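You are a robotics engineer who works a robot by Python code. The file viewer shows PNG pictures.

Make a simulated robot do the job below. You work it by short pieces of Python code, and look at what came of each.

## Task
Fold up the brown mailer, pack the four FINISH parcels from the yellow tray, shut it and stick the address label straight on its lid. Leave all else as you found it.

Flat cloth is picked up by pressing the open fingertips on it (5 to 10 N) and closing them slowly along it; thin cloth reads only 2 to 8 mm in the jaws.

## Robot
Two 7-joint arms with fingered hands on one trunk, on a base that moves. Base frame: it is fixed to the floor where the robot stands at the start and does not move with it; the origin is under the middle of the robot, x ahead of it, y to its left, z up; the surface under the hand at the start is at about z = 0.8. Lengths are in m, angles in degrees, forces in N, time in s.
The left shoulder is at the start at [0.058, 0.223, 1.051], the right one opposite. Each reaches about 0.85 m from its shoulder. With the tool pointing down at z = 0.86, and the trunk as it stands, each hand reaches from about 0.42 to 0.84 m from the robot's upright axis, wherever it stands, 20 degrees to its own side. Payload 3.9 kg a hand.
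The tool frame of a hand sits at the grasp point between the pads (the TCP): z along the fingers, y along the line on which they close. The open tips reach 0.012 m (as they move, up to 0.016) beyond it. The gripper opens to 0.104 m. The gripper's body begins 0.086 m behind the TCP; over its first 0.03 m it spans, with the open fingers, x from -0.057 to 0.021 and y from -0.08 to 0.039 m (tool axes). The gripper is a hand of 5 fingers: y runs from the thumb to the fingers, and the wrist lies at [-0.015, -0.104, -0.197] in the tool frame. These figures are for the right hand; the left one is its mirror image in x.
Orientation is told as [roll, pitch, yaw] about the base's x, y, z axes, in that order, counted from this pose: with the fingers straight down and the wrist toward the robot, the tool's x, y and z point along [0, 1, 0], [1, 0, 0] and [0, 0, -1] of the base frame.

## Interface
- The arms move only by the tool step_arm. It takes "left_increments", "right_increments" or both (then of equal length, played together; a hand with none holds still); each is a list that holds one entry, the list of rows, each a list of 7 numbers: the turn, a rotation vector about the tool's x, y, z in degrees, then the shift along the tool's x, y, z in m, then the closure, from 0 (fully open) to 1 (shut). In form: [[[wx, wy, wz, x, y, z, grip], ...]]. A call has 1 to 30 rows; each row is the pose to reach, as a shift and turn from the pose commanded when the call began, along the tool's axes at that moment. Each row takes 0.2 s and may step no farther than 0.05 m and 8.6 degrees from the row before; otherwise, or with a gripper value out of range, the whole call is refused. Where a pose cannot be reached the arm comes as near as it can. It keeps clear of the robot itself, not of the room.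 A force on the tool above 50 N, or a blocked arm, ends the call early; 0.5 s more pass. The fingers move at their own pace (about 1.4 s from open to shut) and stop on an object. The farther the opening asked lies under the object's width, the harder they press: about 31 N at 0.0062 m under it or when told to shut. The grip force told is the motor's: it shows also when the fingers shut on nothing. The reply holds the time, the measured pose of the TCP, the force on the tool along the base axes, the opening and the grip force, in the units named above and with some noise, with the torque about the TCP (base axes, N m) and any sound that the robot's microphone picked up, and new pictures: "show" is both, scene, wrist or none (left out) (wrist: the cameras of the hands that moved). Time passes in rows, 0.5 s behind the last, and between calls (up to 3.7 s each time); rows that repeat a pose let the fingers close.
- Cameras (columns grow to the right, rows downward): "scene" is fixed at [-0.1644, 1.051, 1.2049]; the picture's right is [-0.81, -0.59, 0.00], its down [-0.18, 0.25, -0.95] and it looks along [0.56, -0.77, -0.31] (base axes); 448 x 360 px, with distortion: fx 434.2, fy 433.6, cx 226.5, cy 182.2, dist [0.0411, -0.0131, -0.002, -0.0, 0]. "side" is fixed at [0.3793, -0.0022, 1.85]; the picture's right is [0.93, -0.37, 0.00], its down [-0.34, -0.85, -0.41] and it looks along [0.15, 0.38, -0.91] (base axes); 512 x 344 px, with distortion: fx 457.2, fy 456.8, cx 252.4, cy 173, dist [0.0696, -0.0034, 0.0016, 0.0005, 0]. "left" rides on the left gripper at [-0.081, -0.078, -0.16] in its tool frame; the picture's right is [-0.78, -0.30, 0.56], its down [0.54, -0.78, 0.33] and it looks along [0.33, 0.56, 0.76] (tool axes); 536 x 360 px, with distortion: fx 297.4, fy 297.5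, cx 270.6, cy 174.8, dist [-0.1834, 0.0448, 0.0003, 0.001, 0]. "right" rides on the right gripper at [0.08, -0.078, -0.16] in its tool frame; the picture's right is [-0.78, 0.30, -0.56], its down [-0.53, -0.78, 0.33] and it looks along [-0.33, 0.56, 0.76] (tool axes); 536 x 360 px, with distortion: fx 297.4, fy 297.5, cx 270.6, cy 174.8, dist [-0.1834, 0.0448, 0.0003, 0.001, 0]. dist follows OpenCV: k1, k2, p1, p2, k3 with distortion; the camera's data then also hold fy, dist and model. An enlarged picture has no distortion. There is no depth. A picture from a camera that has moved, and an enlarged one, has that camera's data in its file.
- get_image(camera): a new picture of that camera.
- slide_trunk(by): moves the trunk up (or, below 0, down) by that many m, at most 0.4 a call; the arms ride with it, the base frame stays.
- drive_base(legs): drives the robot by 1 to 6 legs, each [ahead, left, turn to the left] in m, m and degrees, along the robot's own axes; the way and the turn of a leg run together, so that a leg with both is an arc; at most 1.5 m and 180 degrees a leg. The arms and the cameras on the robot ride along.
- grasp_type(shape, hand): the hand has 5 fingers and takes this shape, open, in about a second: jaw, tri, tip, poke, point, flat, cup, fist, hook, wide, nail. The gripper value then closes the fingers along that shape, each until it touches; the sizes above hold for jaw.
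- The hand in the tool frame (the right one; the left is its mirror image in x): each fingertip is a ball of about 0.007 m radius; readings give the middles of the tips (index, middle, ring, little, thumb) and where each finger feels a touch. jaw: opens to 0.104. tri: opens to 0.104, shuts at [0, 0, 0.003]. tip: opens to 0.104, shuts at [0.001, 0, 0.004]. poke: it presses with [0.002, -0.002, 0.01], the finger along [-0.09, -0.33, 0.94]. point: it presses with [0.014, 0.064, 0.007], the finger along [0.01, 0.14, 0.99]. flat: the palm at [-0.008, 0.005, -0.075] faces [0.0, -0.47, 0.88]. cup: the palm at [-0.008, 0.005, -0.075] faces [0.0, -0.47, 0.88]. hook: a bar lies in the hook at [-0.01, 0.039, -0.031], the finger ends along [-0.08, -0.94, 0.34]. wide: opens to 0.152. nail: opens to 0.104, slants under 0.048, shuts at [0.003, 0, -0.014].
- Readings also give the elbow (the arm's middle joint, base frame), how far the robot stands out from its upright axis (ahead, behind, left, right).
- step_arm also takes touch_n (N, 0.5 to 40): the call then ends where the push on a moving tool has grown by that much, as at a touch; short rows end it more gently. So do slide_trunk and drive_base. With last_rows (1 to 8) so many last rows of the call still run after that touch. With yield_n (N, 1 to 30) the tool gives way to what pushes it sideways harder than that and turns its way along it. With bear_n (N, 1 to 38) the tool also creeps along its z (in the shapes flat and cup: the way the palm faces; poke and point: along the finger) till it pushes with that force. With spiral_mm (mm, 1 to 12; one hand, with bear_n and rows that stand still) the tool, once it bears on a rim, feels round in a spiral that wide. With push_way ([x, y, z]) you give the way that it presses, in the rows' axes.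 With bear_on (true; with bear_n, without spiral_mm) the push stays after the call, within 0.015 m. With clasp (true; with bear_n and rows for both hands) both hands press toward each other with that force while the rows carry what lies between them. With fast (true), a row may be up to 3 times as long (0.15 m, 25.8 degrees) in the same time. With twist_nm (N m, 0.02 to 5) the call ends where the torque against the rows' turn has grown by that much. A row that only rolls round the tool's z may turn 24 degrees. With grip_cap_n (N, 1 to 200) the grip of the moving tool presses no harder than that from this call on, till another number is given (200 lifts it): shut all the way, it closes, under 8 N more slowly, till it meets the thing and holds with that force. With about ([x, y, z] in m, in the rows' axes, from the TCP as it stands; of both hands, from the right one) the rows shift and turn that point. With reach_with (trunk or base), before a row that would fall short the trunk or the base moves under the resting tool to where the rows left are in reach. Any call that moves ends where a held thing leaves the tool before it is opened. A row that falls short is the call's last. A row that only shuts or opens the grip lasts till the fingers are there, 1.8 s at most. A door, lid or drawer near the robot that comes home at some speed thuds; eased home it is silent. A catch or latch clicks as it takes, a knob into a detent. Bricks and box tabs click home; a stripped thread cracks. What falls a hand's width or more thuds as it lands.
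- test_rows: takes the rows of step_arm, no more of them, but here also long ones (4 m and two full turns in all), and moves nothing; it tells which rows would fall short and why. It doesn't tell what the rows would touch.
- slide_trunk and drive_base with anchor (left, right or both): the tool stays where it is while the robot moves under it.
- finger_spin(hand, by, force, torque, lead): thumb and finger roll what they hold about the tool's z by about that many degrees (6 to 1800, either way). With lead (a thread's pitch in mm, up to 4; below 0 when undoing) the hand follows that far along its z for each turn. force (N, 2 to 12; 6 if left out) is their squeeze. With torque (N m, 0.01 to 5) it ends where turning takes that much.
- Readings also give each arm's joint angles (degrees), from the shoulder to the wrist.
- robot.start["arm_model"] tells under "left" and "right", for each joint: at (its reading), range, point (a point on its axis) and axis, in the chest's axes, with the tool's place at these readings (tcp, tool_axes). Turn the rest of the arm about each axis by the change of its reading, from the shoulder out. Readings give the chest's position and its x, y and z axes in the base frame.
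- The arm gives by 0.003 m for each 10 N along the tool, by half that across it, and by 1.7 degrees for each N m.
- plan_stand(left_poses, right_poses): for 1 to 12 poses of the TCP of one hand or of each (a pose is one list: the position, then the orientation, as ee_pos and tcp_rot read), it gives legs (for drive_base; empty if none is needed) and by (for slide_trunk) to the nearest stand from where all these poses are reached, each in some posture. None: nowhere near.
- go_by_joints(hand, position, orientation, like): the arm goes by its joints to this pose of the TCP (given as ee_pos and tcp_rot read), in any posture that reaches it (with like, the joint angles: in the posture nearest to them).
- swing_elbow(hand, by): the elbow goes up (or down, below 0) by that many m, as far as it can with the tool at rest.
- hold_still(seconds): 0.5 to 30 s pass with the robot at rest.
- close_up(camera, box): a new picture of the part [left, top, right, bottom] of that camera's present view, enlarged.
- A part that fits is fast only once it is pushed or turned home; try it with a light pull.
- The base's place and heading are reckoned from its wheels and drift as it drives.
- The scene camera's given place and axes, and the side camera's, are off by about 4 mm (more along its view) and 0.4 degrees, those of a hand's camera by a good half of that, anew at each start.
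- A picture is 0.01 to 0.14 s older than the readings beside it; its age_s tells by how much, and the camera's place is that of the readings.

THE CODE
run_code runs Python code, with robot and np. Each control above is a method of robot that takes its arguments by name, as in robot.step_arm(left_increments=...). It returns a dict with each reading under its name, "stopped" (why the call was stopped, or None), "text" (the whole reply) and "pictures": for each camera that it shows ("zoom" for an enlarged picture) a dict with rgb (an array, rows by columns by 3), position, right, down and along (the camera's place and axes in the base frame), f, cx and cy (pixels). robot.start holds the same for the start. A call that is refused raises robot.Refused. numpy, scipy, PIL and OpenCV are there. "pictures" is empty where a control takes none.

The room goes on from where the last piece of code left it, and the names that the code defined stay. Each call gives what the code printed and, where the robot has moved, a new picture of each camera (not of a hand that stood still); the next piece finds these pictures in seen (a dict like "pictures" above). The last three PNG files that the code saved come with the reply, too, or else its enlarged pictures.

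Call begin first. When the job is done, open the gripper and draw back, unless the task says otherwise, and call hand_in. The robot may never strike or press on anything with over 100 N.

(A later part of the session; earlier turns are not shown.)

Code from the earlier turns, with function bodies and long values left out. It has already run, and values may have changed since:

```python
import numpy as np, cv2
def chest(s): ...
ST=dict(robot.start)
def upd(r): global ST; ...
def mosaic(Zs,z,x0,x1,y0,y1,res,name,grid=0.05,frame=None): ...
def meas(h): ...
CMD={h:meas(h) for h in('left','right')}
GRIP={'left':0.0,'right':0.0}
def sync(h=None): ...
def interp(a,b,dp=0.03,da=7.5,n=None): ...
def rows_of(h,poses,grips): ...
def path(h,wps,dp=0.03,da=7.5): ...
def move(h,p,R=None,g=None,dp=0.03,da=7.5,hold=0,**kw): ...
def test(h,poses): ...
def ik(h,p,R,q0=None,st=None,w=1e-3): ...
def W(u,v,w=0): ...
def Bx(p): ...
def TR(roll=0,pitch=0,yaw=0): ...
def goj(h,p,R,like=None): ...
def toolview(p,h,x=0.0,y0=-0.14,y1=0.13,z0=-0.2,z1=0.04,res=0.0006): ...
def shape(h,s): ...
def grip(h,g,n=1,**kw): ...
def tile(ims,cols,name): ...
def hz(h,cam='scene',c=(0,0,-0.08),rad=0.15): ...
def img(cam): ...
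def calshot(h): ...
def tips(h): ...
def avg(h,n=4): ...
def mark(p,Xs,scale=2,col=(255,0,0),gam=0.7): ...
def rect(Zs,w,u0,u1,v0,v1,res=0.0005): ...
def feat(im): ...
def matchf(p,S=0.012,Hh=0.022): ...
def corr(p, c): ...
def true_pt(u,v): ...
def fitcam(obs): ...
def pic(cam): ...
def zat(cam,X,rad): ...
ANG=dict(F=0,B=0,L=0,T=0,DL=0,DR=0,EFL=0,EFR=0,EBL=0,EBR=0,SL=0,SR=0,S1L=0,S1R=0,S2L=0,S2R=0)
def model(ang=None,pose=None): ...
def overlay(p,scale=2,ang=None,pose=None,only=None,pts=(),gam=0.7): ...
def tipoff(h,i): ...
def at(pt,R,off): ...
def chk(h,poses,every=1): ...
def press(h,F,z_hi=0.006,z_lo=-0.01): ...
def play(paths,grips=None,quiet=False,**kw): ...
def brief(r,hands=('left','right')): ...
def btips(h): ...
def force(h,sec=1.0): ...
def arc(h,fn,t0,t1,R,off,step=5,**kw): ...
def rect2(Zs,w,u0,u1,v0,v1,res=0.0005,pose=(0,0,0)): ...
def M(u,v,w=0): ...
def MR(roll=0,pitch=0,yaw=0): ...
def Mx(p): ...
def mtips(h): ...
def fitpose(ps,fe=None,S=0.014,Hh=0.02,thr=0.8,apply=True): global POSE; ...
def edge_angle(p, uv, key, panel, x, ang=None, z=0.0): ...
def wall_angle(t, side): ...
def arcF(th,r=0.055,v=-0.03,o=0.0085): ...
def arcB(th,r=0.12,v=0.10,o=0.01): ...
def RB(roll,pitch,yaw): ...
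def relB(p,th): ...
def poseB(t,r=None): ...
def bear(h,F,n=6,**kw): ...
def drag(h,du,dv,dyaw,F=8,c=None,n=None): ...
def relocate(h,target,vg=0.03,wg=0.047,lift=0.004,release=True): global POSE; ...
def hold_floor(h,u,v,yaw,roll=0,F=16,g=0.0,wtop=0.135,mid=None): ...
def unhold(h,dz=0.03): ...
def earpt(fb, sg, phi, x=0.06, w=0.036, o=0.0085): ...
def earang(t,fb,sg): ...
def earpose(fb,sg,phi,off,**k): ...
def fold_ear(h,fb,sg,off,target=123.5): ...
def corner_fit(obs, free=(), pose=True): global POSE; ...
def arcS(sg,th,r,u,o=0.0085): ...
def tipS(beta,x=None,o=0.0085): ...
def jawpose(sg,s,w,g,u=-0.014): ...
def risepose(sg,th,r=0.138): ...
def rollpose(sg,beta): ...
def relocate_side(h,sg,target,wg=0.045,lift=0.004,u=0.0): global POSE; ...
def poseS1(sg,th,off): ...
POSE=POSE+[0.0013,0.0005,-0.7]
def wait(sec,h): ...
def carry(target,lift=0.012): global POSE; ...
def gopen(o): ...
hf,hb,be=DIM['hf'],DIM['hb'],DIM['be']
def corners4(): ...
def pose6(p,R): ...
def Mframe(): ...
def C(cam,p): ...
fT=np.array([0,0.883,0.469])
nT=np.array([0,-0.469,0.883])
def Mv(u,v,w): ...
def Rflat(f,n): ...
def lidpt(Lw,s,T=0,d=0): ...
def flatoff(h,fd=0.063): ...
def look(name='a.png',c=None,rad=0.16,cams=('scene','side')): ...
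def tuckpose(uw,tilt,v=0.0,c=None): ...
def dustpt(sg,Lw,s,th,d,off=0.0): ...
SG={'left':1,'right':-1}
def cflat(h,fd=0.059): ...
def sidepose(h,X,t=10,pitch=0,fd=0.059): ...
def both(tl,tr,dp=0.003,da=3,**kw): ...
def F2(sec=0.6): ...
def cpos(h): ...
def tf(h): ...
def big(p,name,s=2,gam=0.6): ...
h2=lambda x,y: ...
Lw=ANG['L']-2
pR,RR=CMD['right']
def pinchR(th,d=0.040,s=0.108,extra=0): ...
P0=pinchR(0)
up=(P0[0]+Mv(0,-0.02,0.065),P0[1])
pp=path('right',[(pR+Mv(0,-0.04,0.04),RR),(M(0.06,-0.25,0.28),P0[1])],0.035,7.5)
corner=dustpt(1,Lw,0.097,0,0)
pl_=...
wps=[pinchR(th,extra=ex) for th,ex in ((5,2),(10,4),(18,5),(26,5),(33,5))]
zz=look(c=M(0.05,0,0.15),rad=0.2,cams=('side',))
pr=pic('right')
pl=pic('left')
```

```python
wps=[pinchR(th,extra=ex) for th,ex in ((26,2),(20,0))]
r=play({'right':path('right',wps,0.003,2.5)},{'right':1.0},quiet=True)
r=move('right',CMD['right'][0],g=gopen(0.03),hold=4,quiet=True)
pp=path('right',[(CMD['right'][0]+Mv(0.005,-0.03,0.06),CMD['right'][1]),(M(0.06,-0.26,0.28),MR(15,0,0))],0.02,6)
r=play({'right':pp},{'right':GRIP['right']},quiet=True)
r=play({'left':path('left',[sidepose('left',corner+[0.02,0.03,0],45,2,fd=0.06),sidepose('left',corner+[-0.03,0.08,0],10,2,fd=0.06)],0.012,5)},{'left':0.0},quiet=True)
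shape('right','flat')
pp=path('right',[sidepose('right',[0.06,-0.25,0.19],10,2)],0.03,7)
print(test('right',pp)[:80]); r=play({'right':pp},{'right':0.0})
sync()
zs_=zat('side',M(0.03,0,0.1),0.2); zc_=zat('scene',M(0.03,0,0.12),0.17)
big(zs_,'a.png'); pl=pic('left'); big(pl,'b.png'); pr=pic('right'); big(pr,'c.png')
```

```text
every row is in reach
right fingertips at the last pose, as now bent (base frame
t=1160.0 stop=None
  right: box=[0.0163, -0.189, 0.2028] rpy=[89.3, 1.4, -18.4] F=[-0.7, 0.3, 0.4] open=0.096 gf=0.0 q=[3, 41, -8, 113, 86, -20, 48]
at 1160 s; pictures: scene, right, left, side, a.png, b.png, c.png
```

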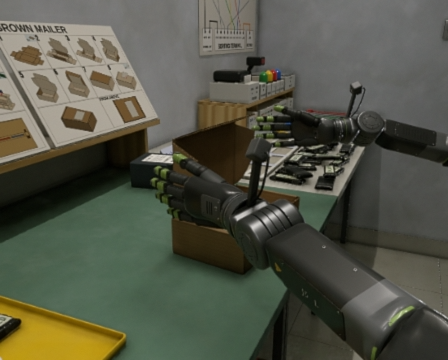

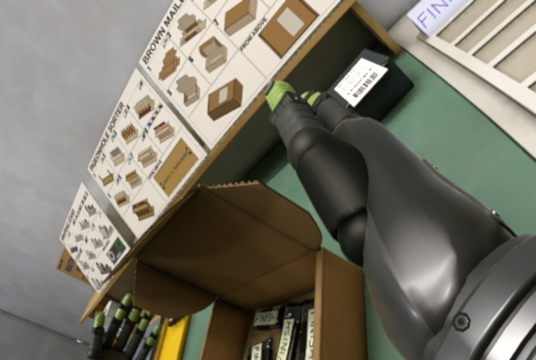

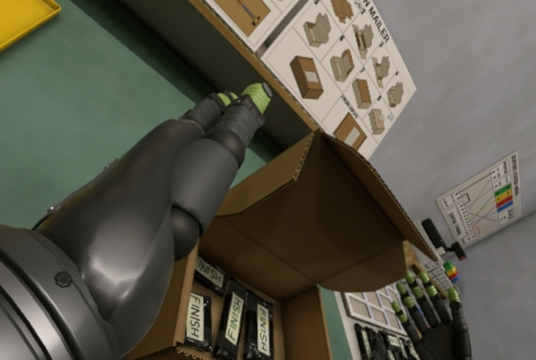

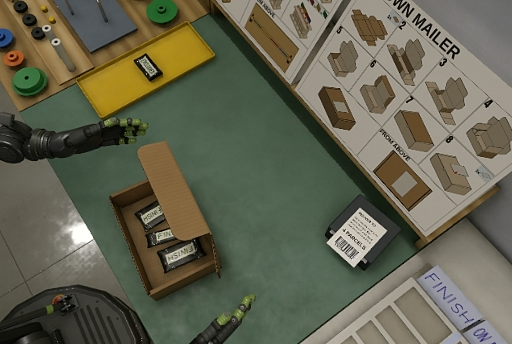

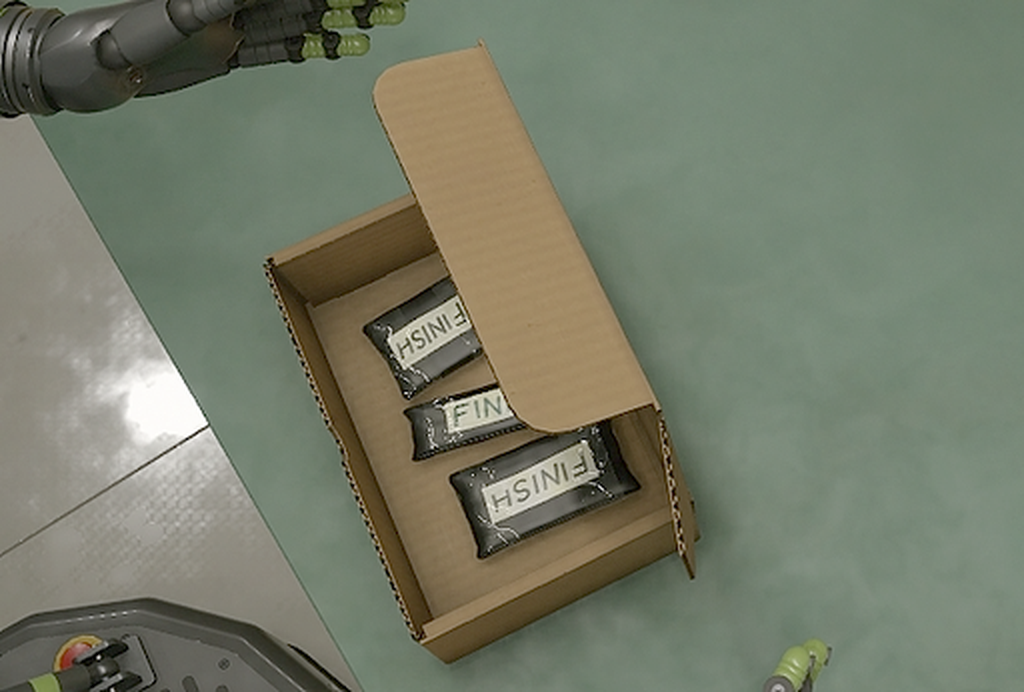

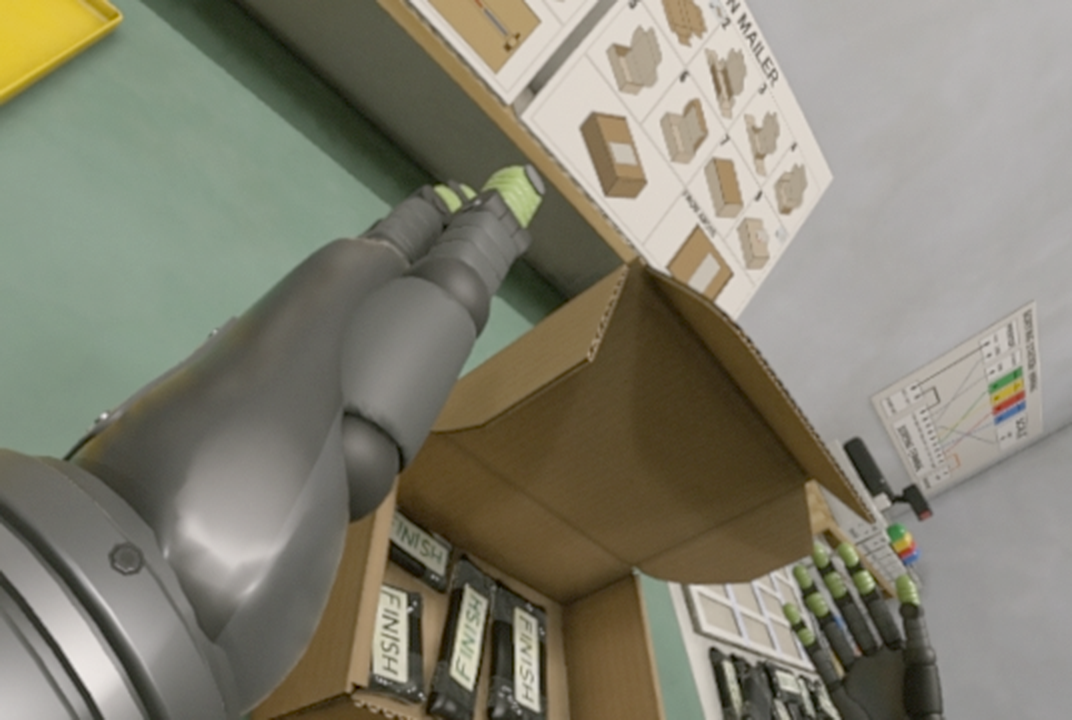

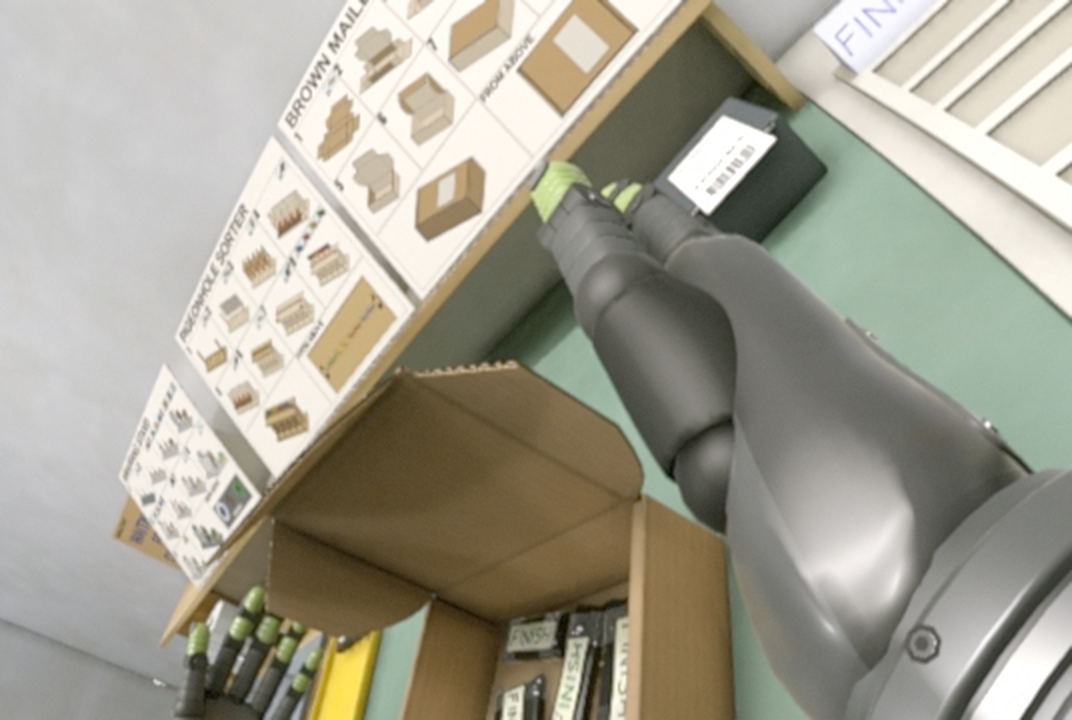

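```python
ANG['DR']=20
corner_fit([(zs_,'F',(hf,-be,0),h2(269,262)),(zs_,'F',(hf,be,0),h2(416,637)),
 (zs_,'L',(0.1548,0.1131,0),h2(481,42)),(zs_,'L',(0.1548,-0.1131,0),h2(655,403)),(zs_,'DR',(0.0643,0.126,0),h2(683,553)),
 (pr,'DR',(0.0643,0.126,0),h2(515,364)),(pr,'L',(0.1548,-0.1131,0),h2(402,370)),(pl,'DL',(0.0643,-0.126,0),h2(590,361)),(pl,'L',(0.1548,0.1131,0),h2(637,258)),(pl,'F',(hf,-be,0),h2(356,698))],free=('L','DR','DL'))
tile([overlay(zs_,1.5),overlay(pl,1.45),overlay(pr,1.45),overlay(zc_,1.45)],2,'a.png')
```

```text
[ 0.0339  0.0098 -3.2217] {'L': np.float64(4.2), 'DR': np.float64(16.9), 'DL': np.float64(83.7)} [-1.3  2.6  2.1  0.1 -2.8  0.   1.7  4.7  0.9  1.6 -1.7 -0.  -2.9  0.7
  1.4 -1.3  0.2 -5.2 -1.2 -1.2]
at 1160 s; pictures: a.png
```

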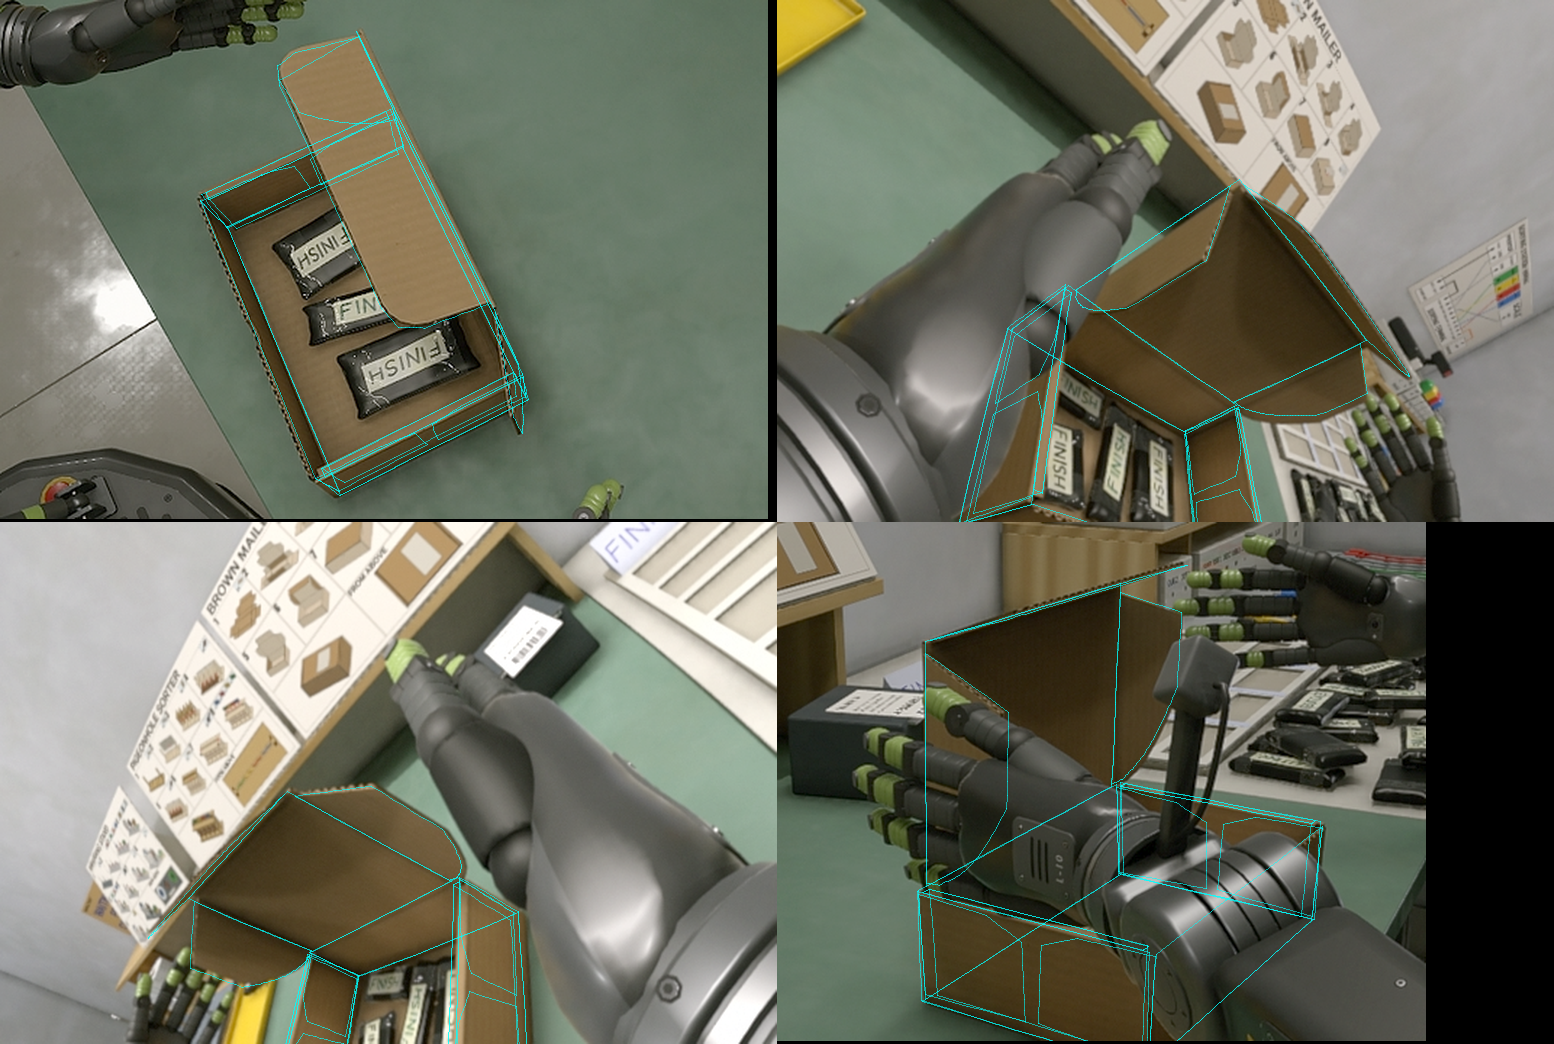

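```python
Lw=ANG['L']-2
def tippose(h,X,t=10,pitch=0):
    p,R=sidepose(h,[0,0,0],t,pitch)
    off=np.array([0.0105*SG[h],0,0])+0.0847*fT-0.0668*nT
    return (M(*X)-R@off,R)
ER=dustpt(-1,Lw,0.097,17,0.0643)
r=both([tippose('left',dustpt(1,Lw,0.097,84,0.052,0.035),8,2),tippose('left',dustpt(1,Lw,0.097,84,0.052,0.0095),8,2)],
       [sidepose('right',ER+[0,-0.03,0],0,2,fd=0.05),sidepose('right',ER+[0,-0.002,0],0,2,fd=0.05)],dp=0.008,quiet=True)
print(F2(0.5),tf('left'),tf('right'))
for th in (92,100,108,113):
    r=play({'left':path('left',[tippose('left',dustpt(1,Lw,0.097,th,0.052,0.0085),8,2)],0.002,3)},{'left':0.0},quiet=True)
    f=F2(0.5); print(th,f,tf('left'),tf('right'),mtips('left')[1])
ANG['DL']=108
pr=pic('right'); pl=pic('left'); zs_=zat('side',M(0.03,0,0.1),0.2)
tile([overlay(zs_,1.5),overlay(pl,1.45),overlay(pr,1.45)],2,'a.png')
```

```text
{'left': array([-0.5,  0. ,  0. ]), 'right': array([ 0.2,  0. , -0.1])} [0.074, None, None, None, None] [0.003, 0.001, -0.003, None, -0.003]
92 {'left': array([-0.2,  0.4,  0.3]), 'right': array([-0.1,  0. , -0.2])} [None, 0.084, None, None, None] [0.003, 0.001, -0.003, None, -0.003] [0.0266 0.1197 0.1675]
100 {'left': array([-0.1,  0.5,  0.4]), 'right': array([ 0.2,  0.2, -0.3])} [None, 0.085, None, None, None] [0.003, 0.001, -0.003, None, -0.003] [0.0265 0.1126 0.1686]
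108 {'left': array([0.6, 1.1, 0. ]), 'right': array([ 0.2, -0.9, -0.1])} [None, 0.086, None, None, None] [0.046, None, None, None, None] [0.028  0.1042 0.1688]
113 {'left': array([-0.3,  1.1, -0.2]), 'right': array([ 0. , -1.5, -0.1])} [None, 0.087, None, None, None] [0.044, None, None, None, None] [0.0279 0.0997 0.1678]
at 1172 s; pictures: scene, right, left, side, a.png
```

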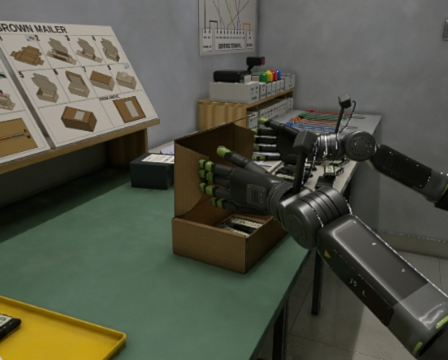

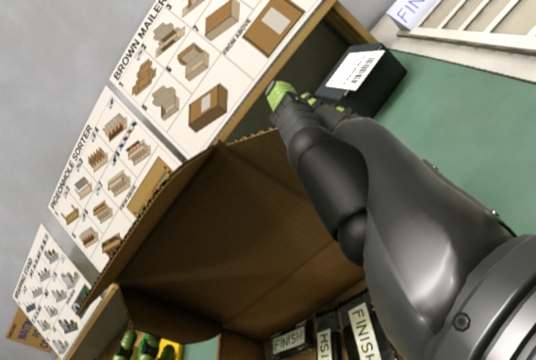

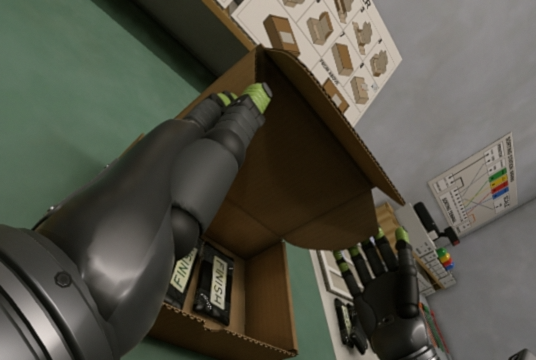

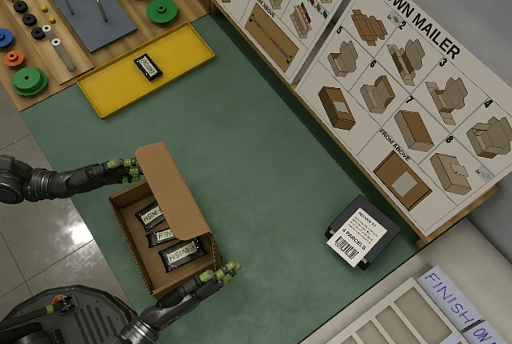

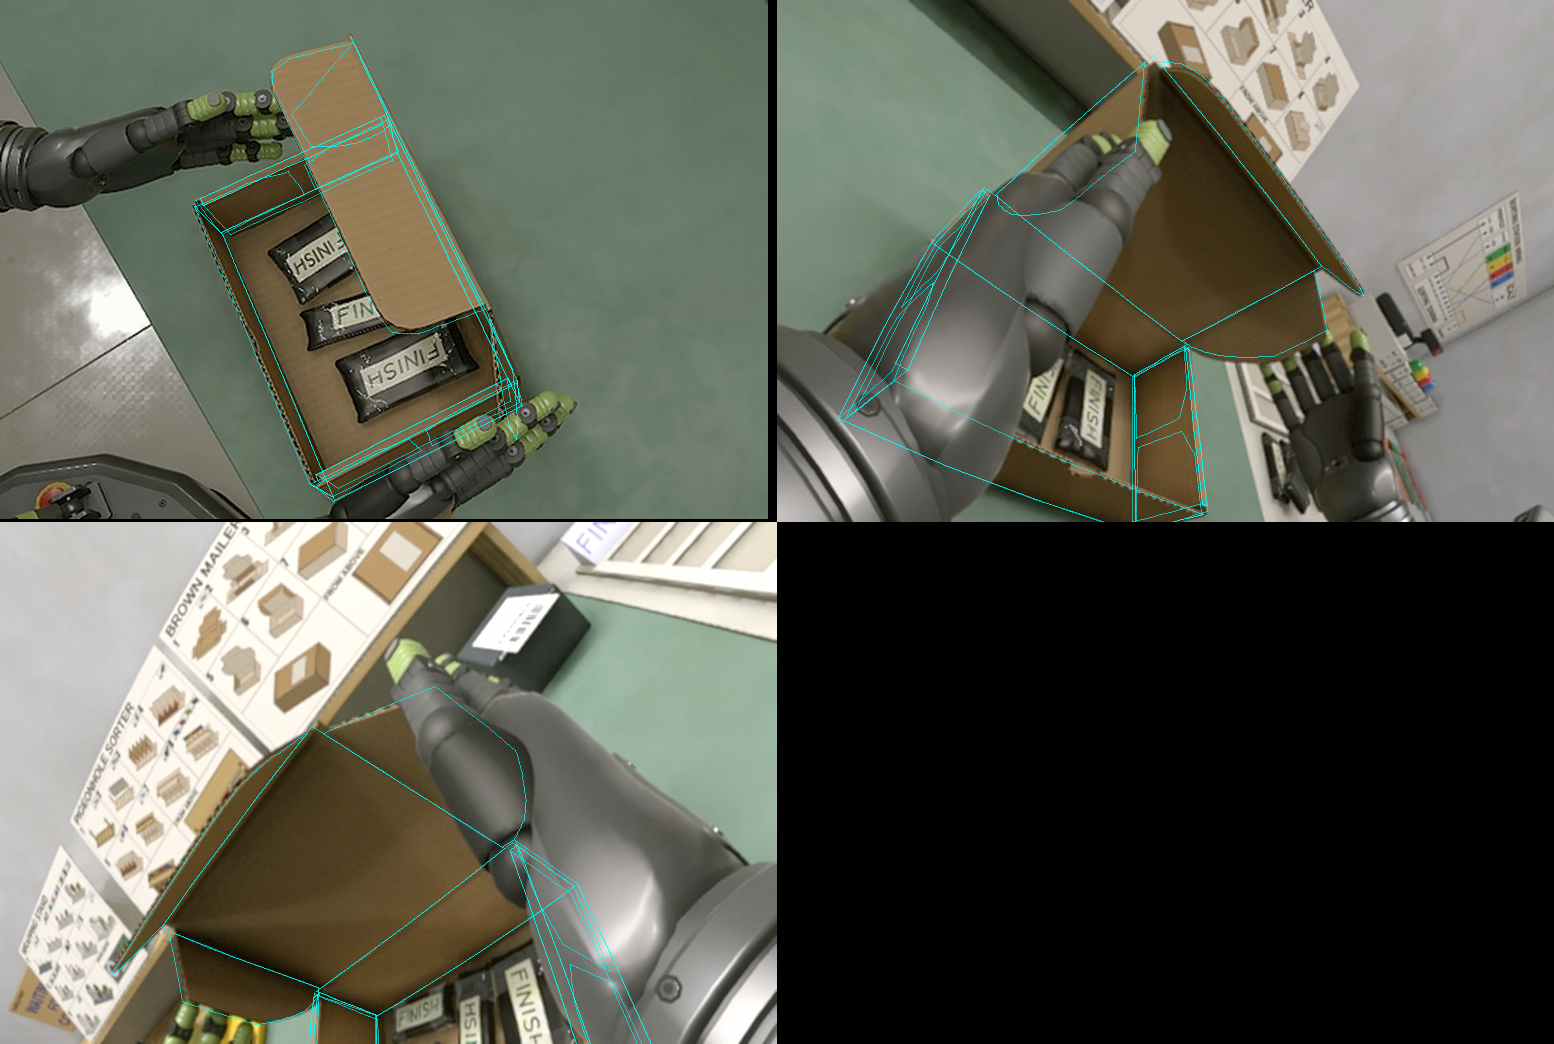

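```python
r=play({'left':path('left',[tippose('left',dustpt(1,Lw,0.097,117,0.052,0.0085),8,2)],0.002,3)},{'left':0.0},quiet=True)
print(F2(0.5))
r=play({'left':path('left',[tippose('left',dustpt(1,Lw,0.097,95,0.052,0.0085),8,2),tippose('left',dustpt(1,Lw,0.097,75,0.052,0.0085),8,2)],0.004,3)},{'left':0.0},quiet=True)
pl=pic('left'); ANG['DL']=88
z_=zat('left',M(*dustpt(1,Lw,0.11,88,0.04)),0.07)
corner=dustpt(1,Lw,0.097,0,0)+[0,0.0015,0]
r=play({'left':path('left',[sidepose('left',corner+[0,0.014,0],5,2,fd=0.062),sidepose('left',corner+[0,0.001,0],5,2,fd=0.062)],0.005,3)},{'left':0.0},quiet=True)
print(F2(0.5),tf('left'),tf('right'))
tile([overlay(pl,1.45),overlay(z_,1.45)],2,'a.png')
for th,t_ in ((27,-1),(37,-3),(47,-5),(57,-6)):
    r=play({'right':path('right',[sidepose('right',dustpt(-1,Lw,0.097,th,0.0643)+[0,0.002,0],t_,2,fd=0.045)],0.002,3)},{'right':0.0},quiet=True)
    f=F2(0.5); print(th,f,tf('left'),tf('right'))
ANG['DR']=57
pr=pic('right'); pl=pic('left'); zs_=zat('side',M(0.03,0,0.1),0.2)
tile([overlay(zs_,1.5),overlay(pl,1.45),overlay(pr,1.45)],2,'b.png')
```

```text
{'left': array([-0.5,  1.7, -0.3]), 'right': array([-0. , -1.3,  0.4])}
{'left': array([0.3, 0.3, 0. ]), 'right': array([ 0.2, -0.3,  0. ])} [None, 0.087, None, None, None] [0.046, None, None, None, None]
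27 {'left': array([ 0.2,  2.4, -0.2]), 'right': array([-0.2, -2.8, -0.3])} [None, None, 0.064, 0.051, None] [None, None, 0.048, None, None]
37 {'left': array([0.5, 2.9, 0.3]), 'right': array([-0.4, -3.1,  0.1])} [0.061, None, 0.065, 0.051, None] [0.043, None, None, None, None]
47 {'left': array([0.2, 3. , 0.2]), 'right': array([-0.1, -2.9,  0.2])} [0.061, None, None, 0.05, None] [0.043, None, 0.048, 0.051, None]
57 {'left': array([-0.3,  1.3,  0.3]), 'right': array([-0.1, -1.1,  0.1])} [None, None, None, 0.05, None] [0.043, None, 0.047, 0.053, None]
at 1191 s; pictures: scene, right, left, side, a.png, b.png
```

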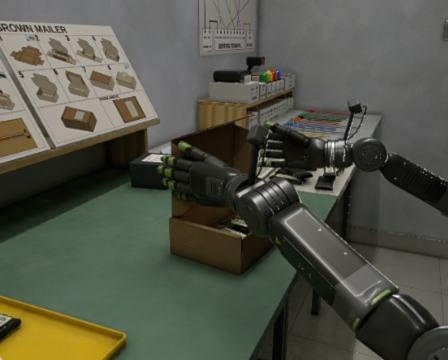

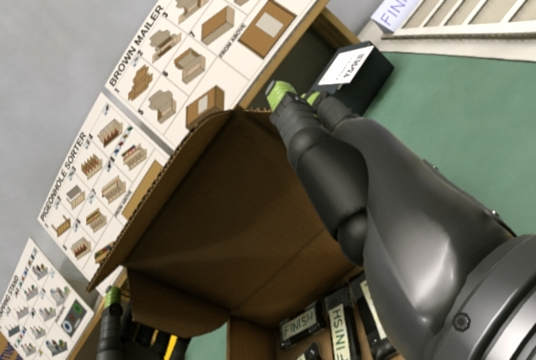

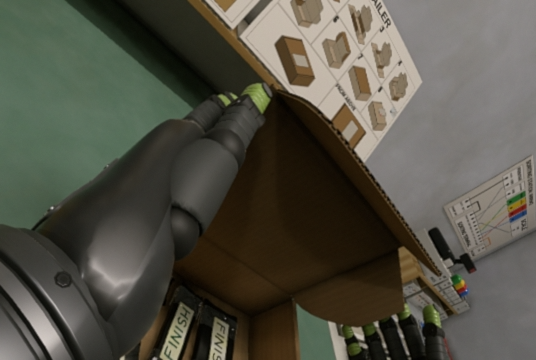

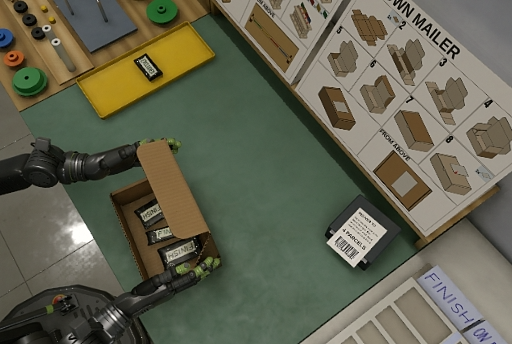

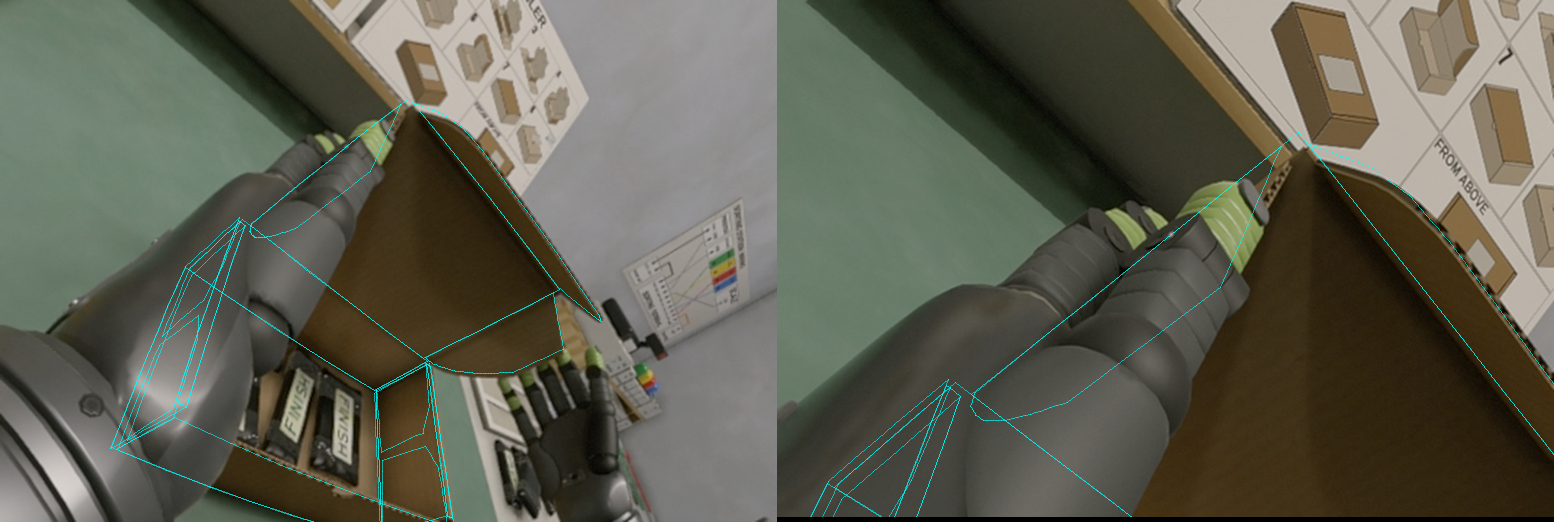

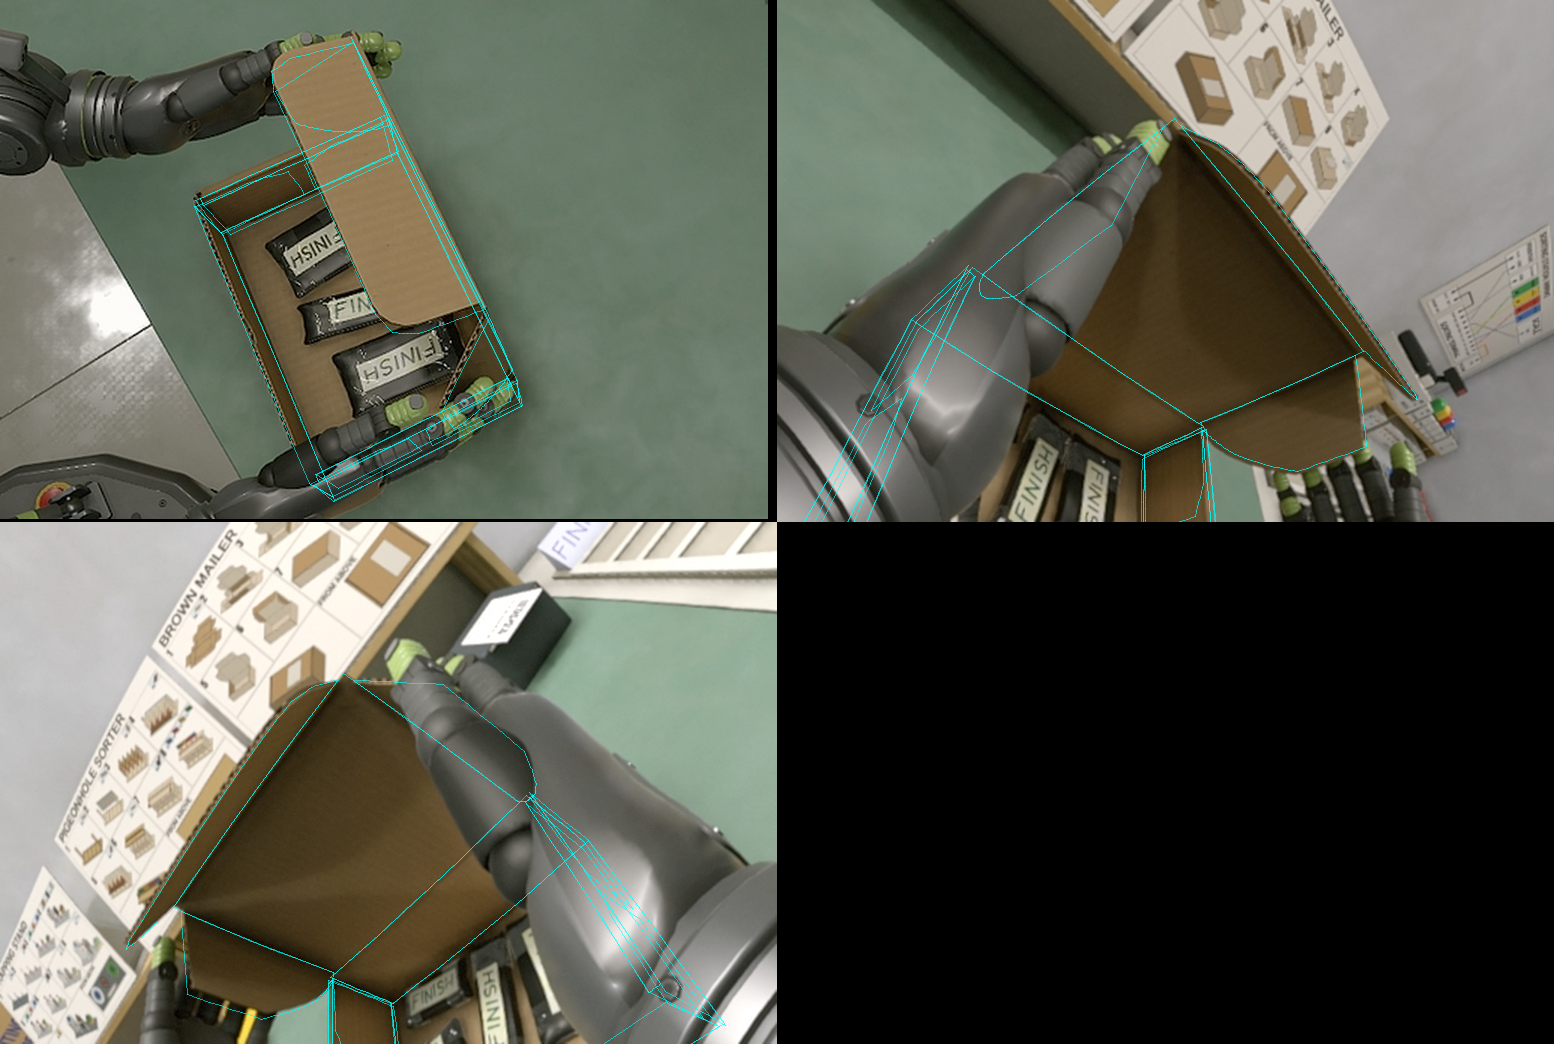

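```python
for th,t_ in ((68,-7),(79,-8),(88,-8),(93,-8)):
    r=play({'right':path('right',[sidepose('right',dustpt(-1,Lw,0.097,th,0.0643,0.0015)+[0,0.003,0],t_,2,fd=0.045)],0.003,3)},{'right':0.0},quiet=True)
    f=F2(0.5); print(th,f,tf('left'),tf('right'))
ANG['DR']=92
pl=pic('left'); zs_=zat('side',M(0.03,0,0.1),0.2)
tile([overlay(zs_,1.5),overlay(pl,1.45)],2,'a.png')
r=play({'right':path('right',[sidepose('right',dustpt(-1,Lw,0.097,70,0.0643,0.0015),-5,2,fd=0.045)],0.003,3)},{'right':0.0},quiet=True)
r=both(sidepose('left',corner+[-0.03,0.08,0.0],10,2,fd=0.062),sidepose('right',[0.03,-0.19,0.175],5,2,fd=0.045),dp=0.008,quiet=True)
sync(); ANG['DR']=70
pr=pic('right'); pl=pic('left'); zs_=zat('side',M(0.03,0,0.1),0.2)
tile([overlay(zs_,1.5),overlay(pl,1.45),overlay(pr,1.45)],2,'b.png')
```

```text
68 {'left': array([ 0.4,  2.4, -0.2]), 'right': array([-0.5, -1.9, -0.2])} [0.062, None, None, 0.05, None] [0.043, None, None, 0.053, None]
79 {'left': array([-0.1,  1.7,  0.1]), 'right': array([-0.4, -1.4,  0.1])} [None, None, None, 0.051, None] [0.045, None, 0.047, None, None]
88 {'left': array([0.5, 2.1, 0.1]), 'right': array([-0.7, -1.9, -0. ])} [None, None, None, 0.051, None] [0.055, None, None, None, None]
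93 {'left': array([-0.2,  2.4, -0.1]), 'right': array([-0.6, -2.1,  0.4])} [None, None, 0.066, 0.051, None] [0.073, 0.084, 0.075, None, None]
at 1205 s; pictures: scene, right, left, side, a.png, b.png
```

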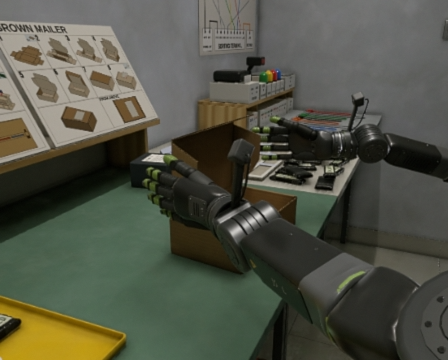

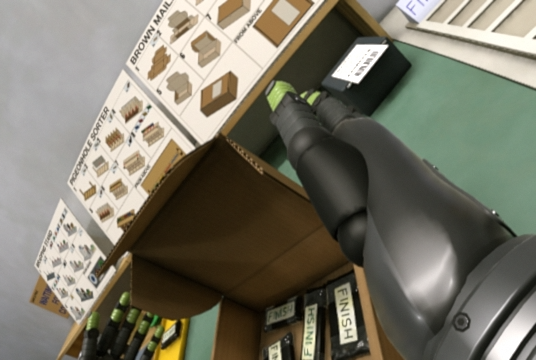

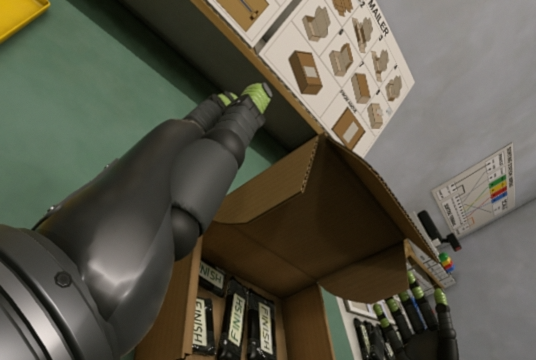

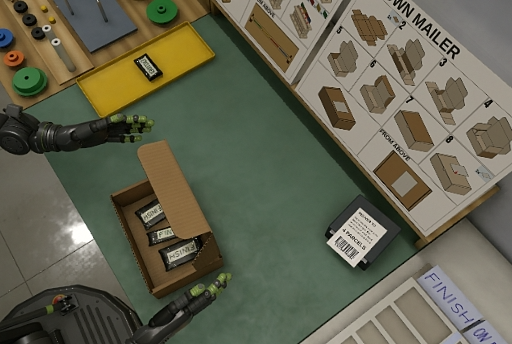

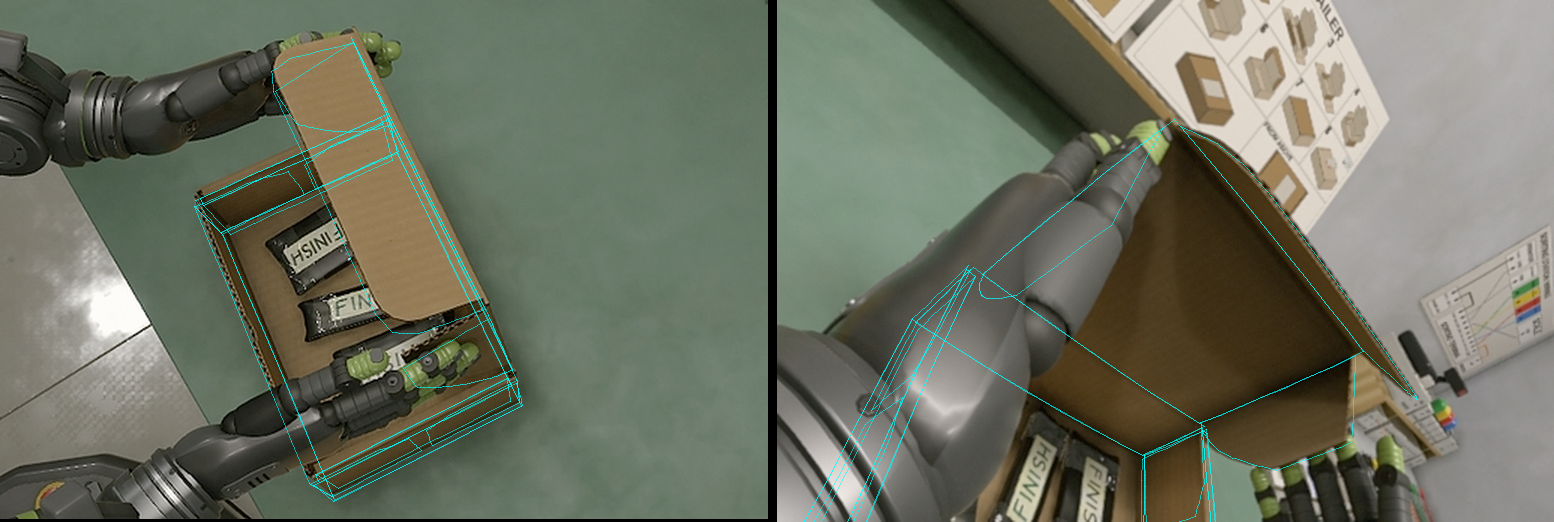

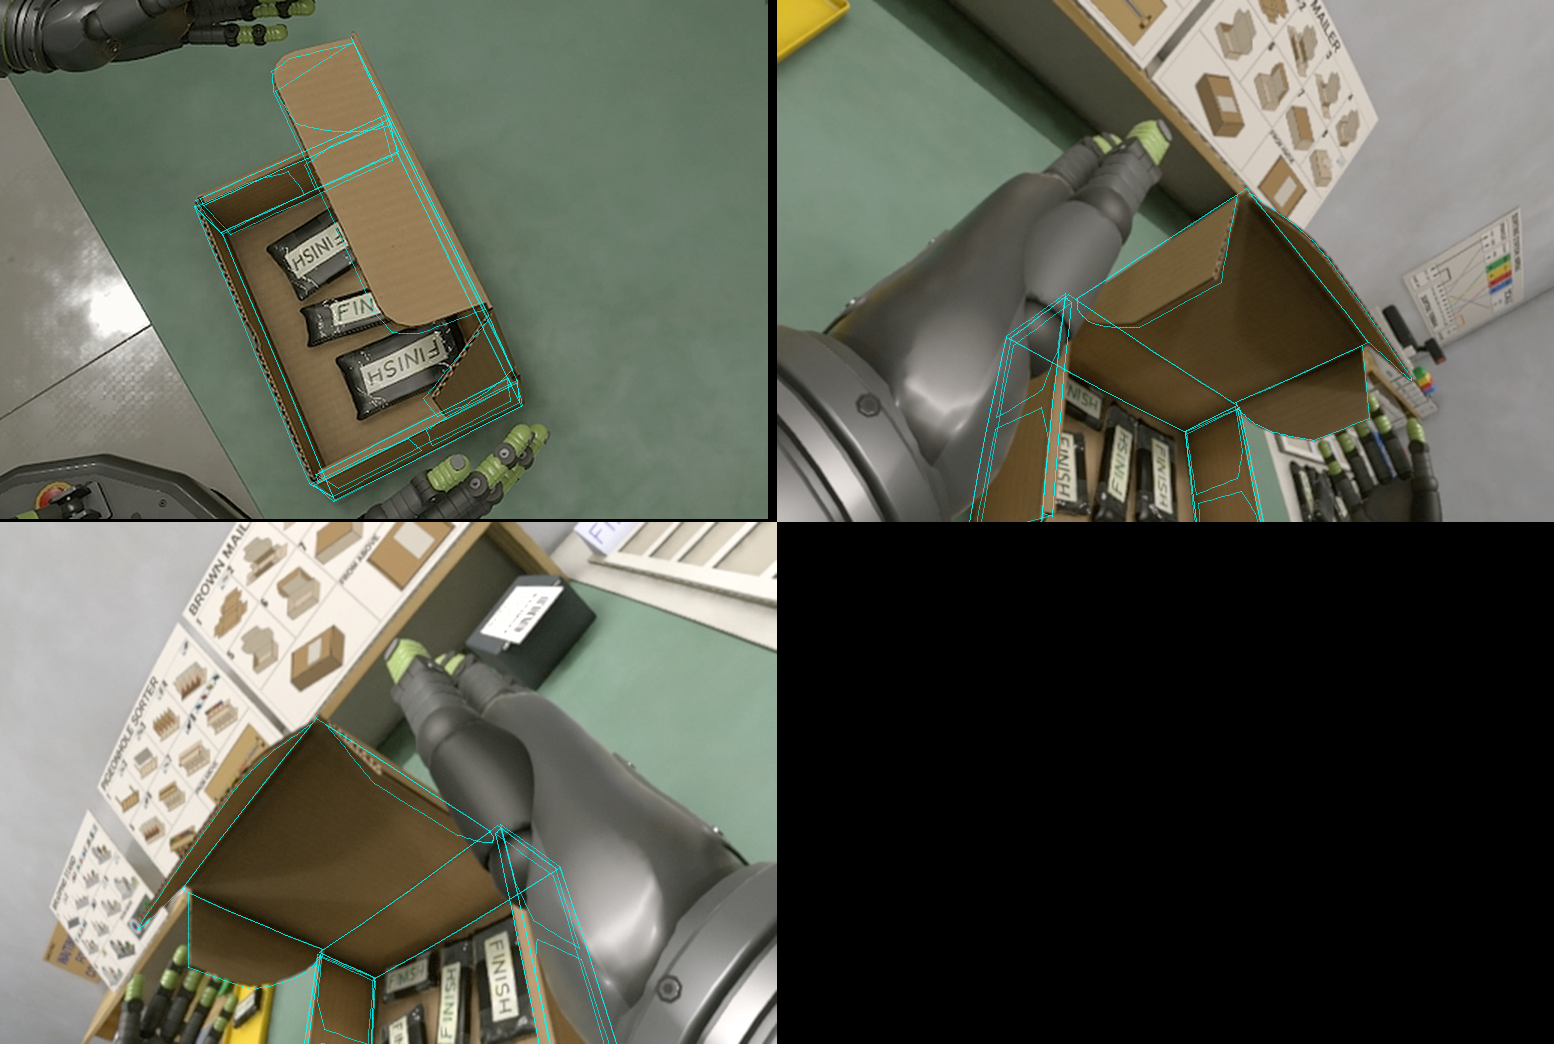

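```python
big(zs_,'a.png'); big(pl,'b.png'); big(pr,'c.png')
```

```text
at 1205 s; pictures: a.png, b.png, c.png
```

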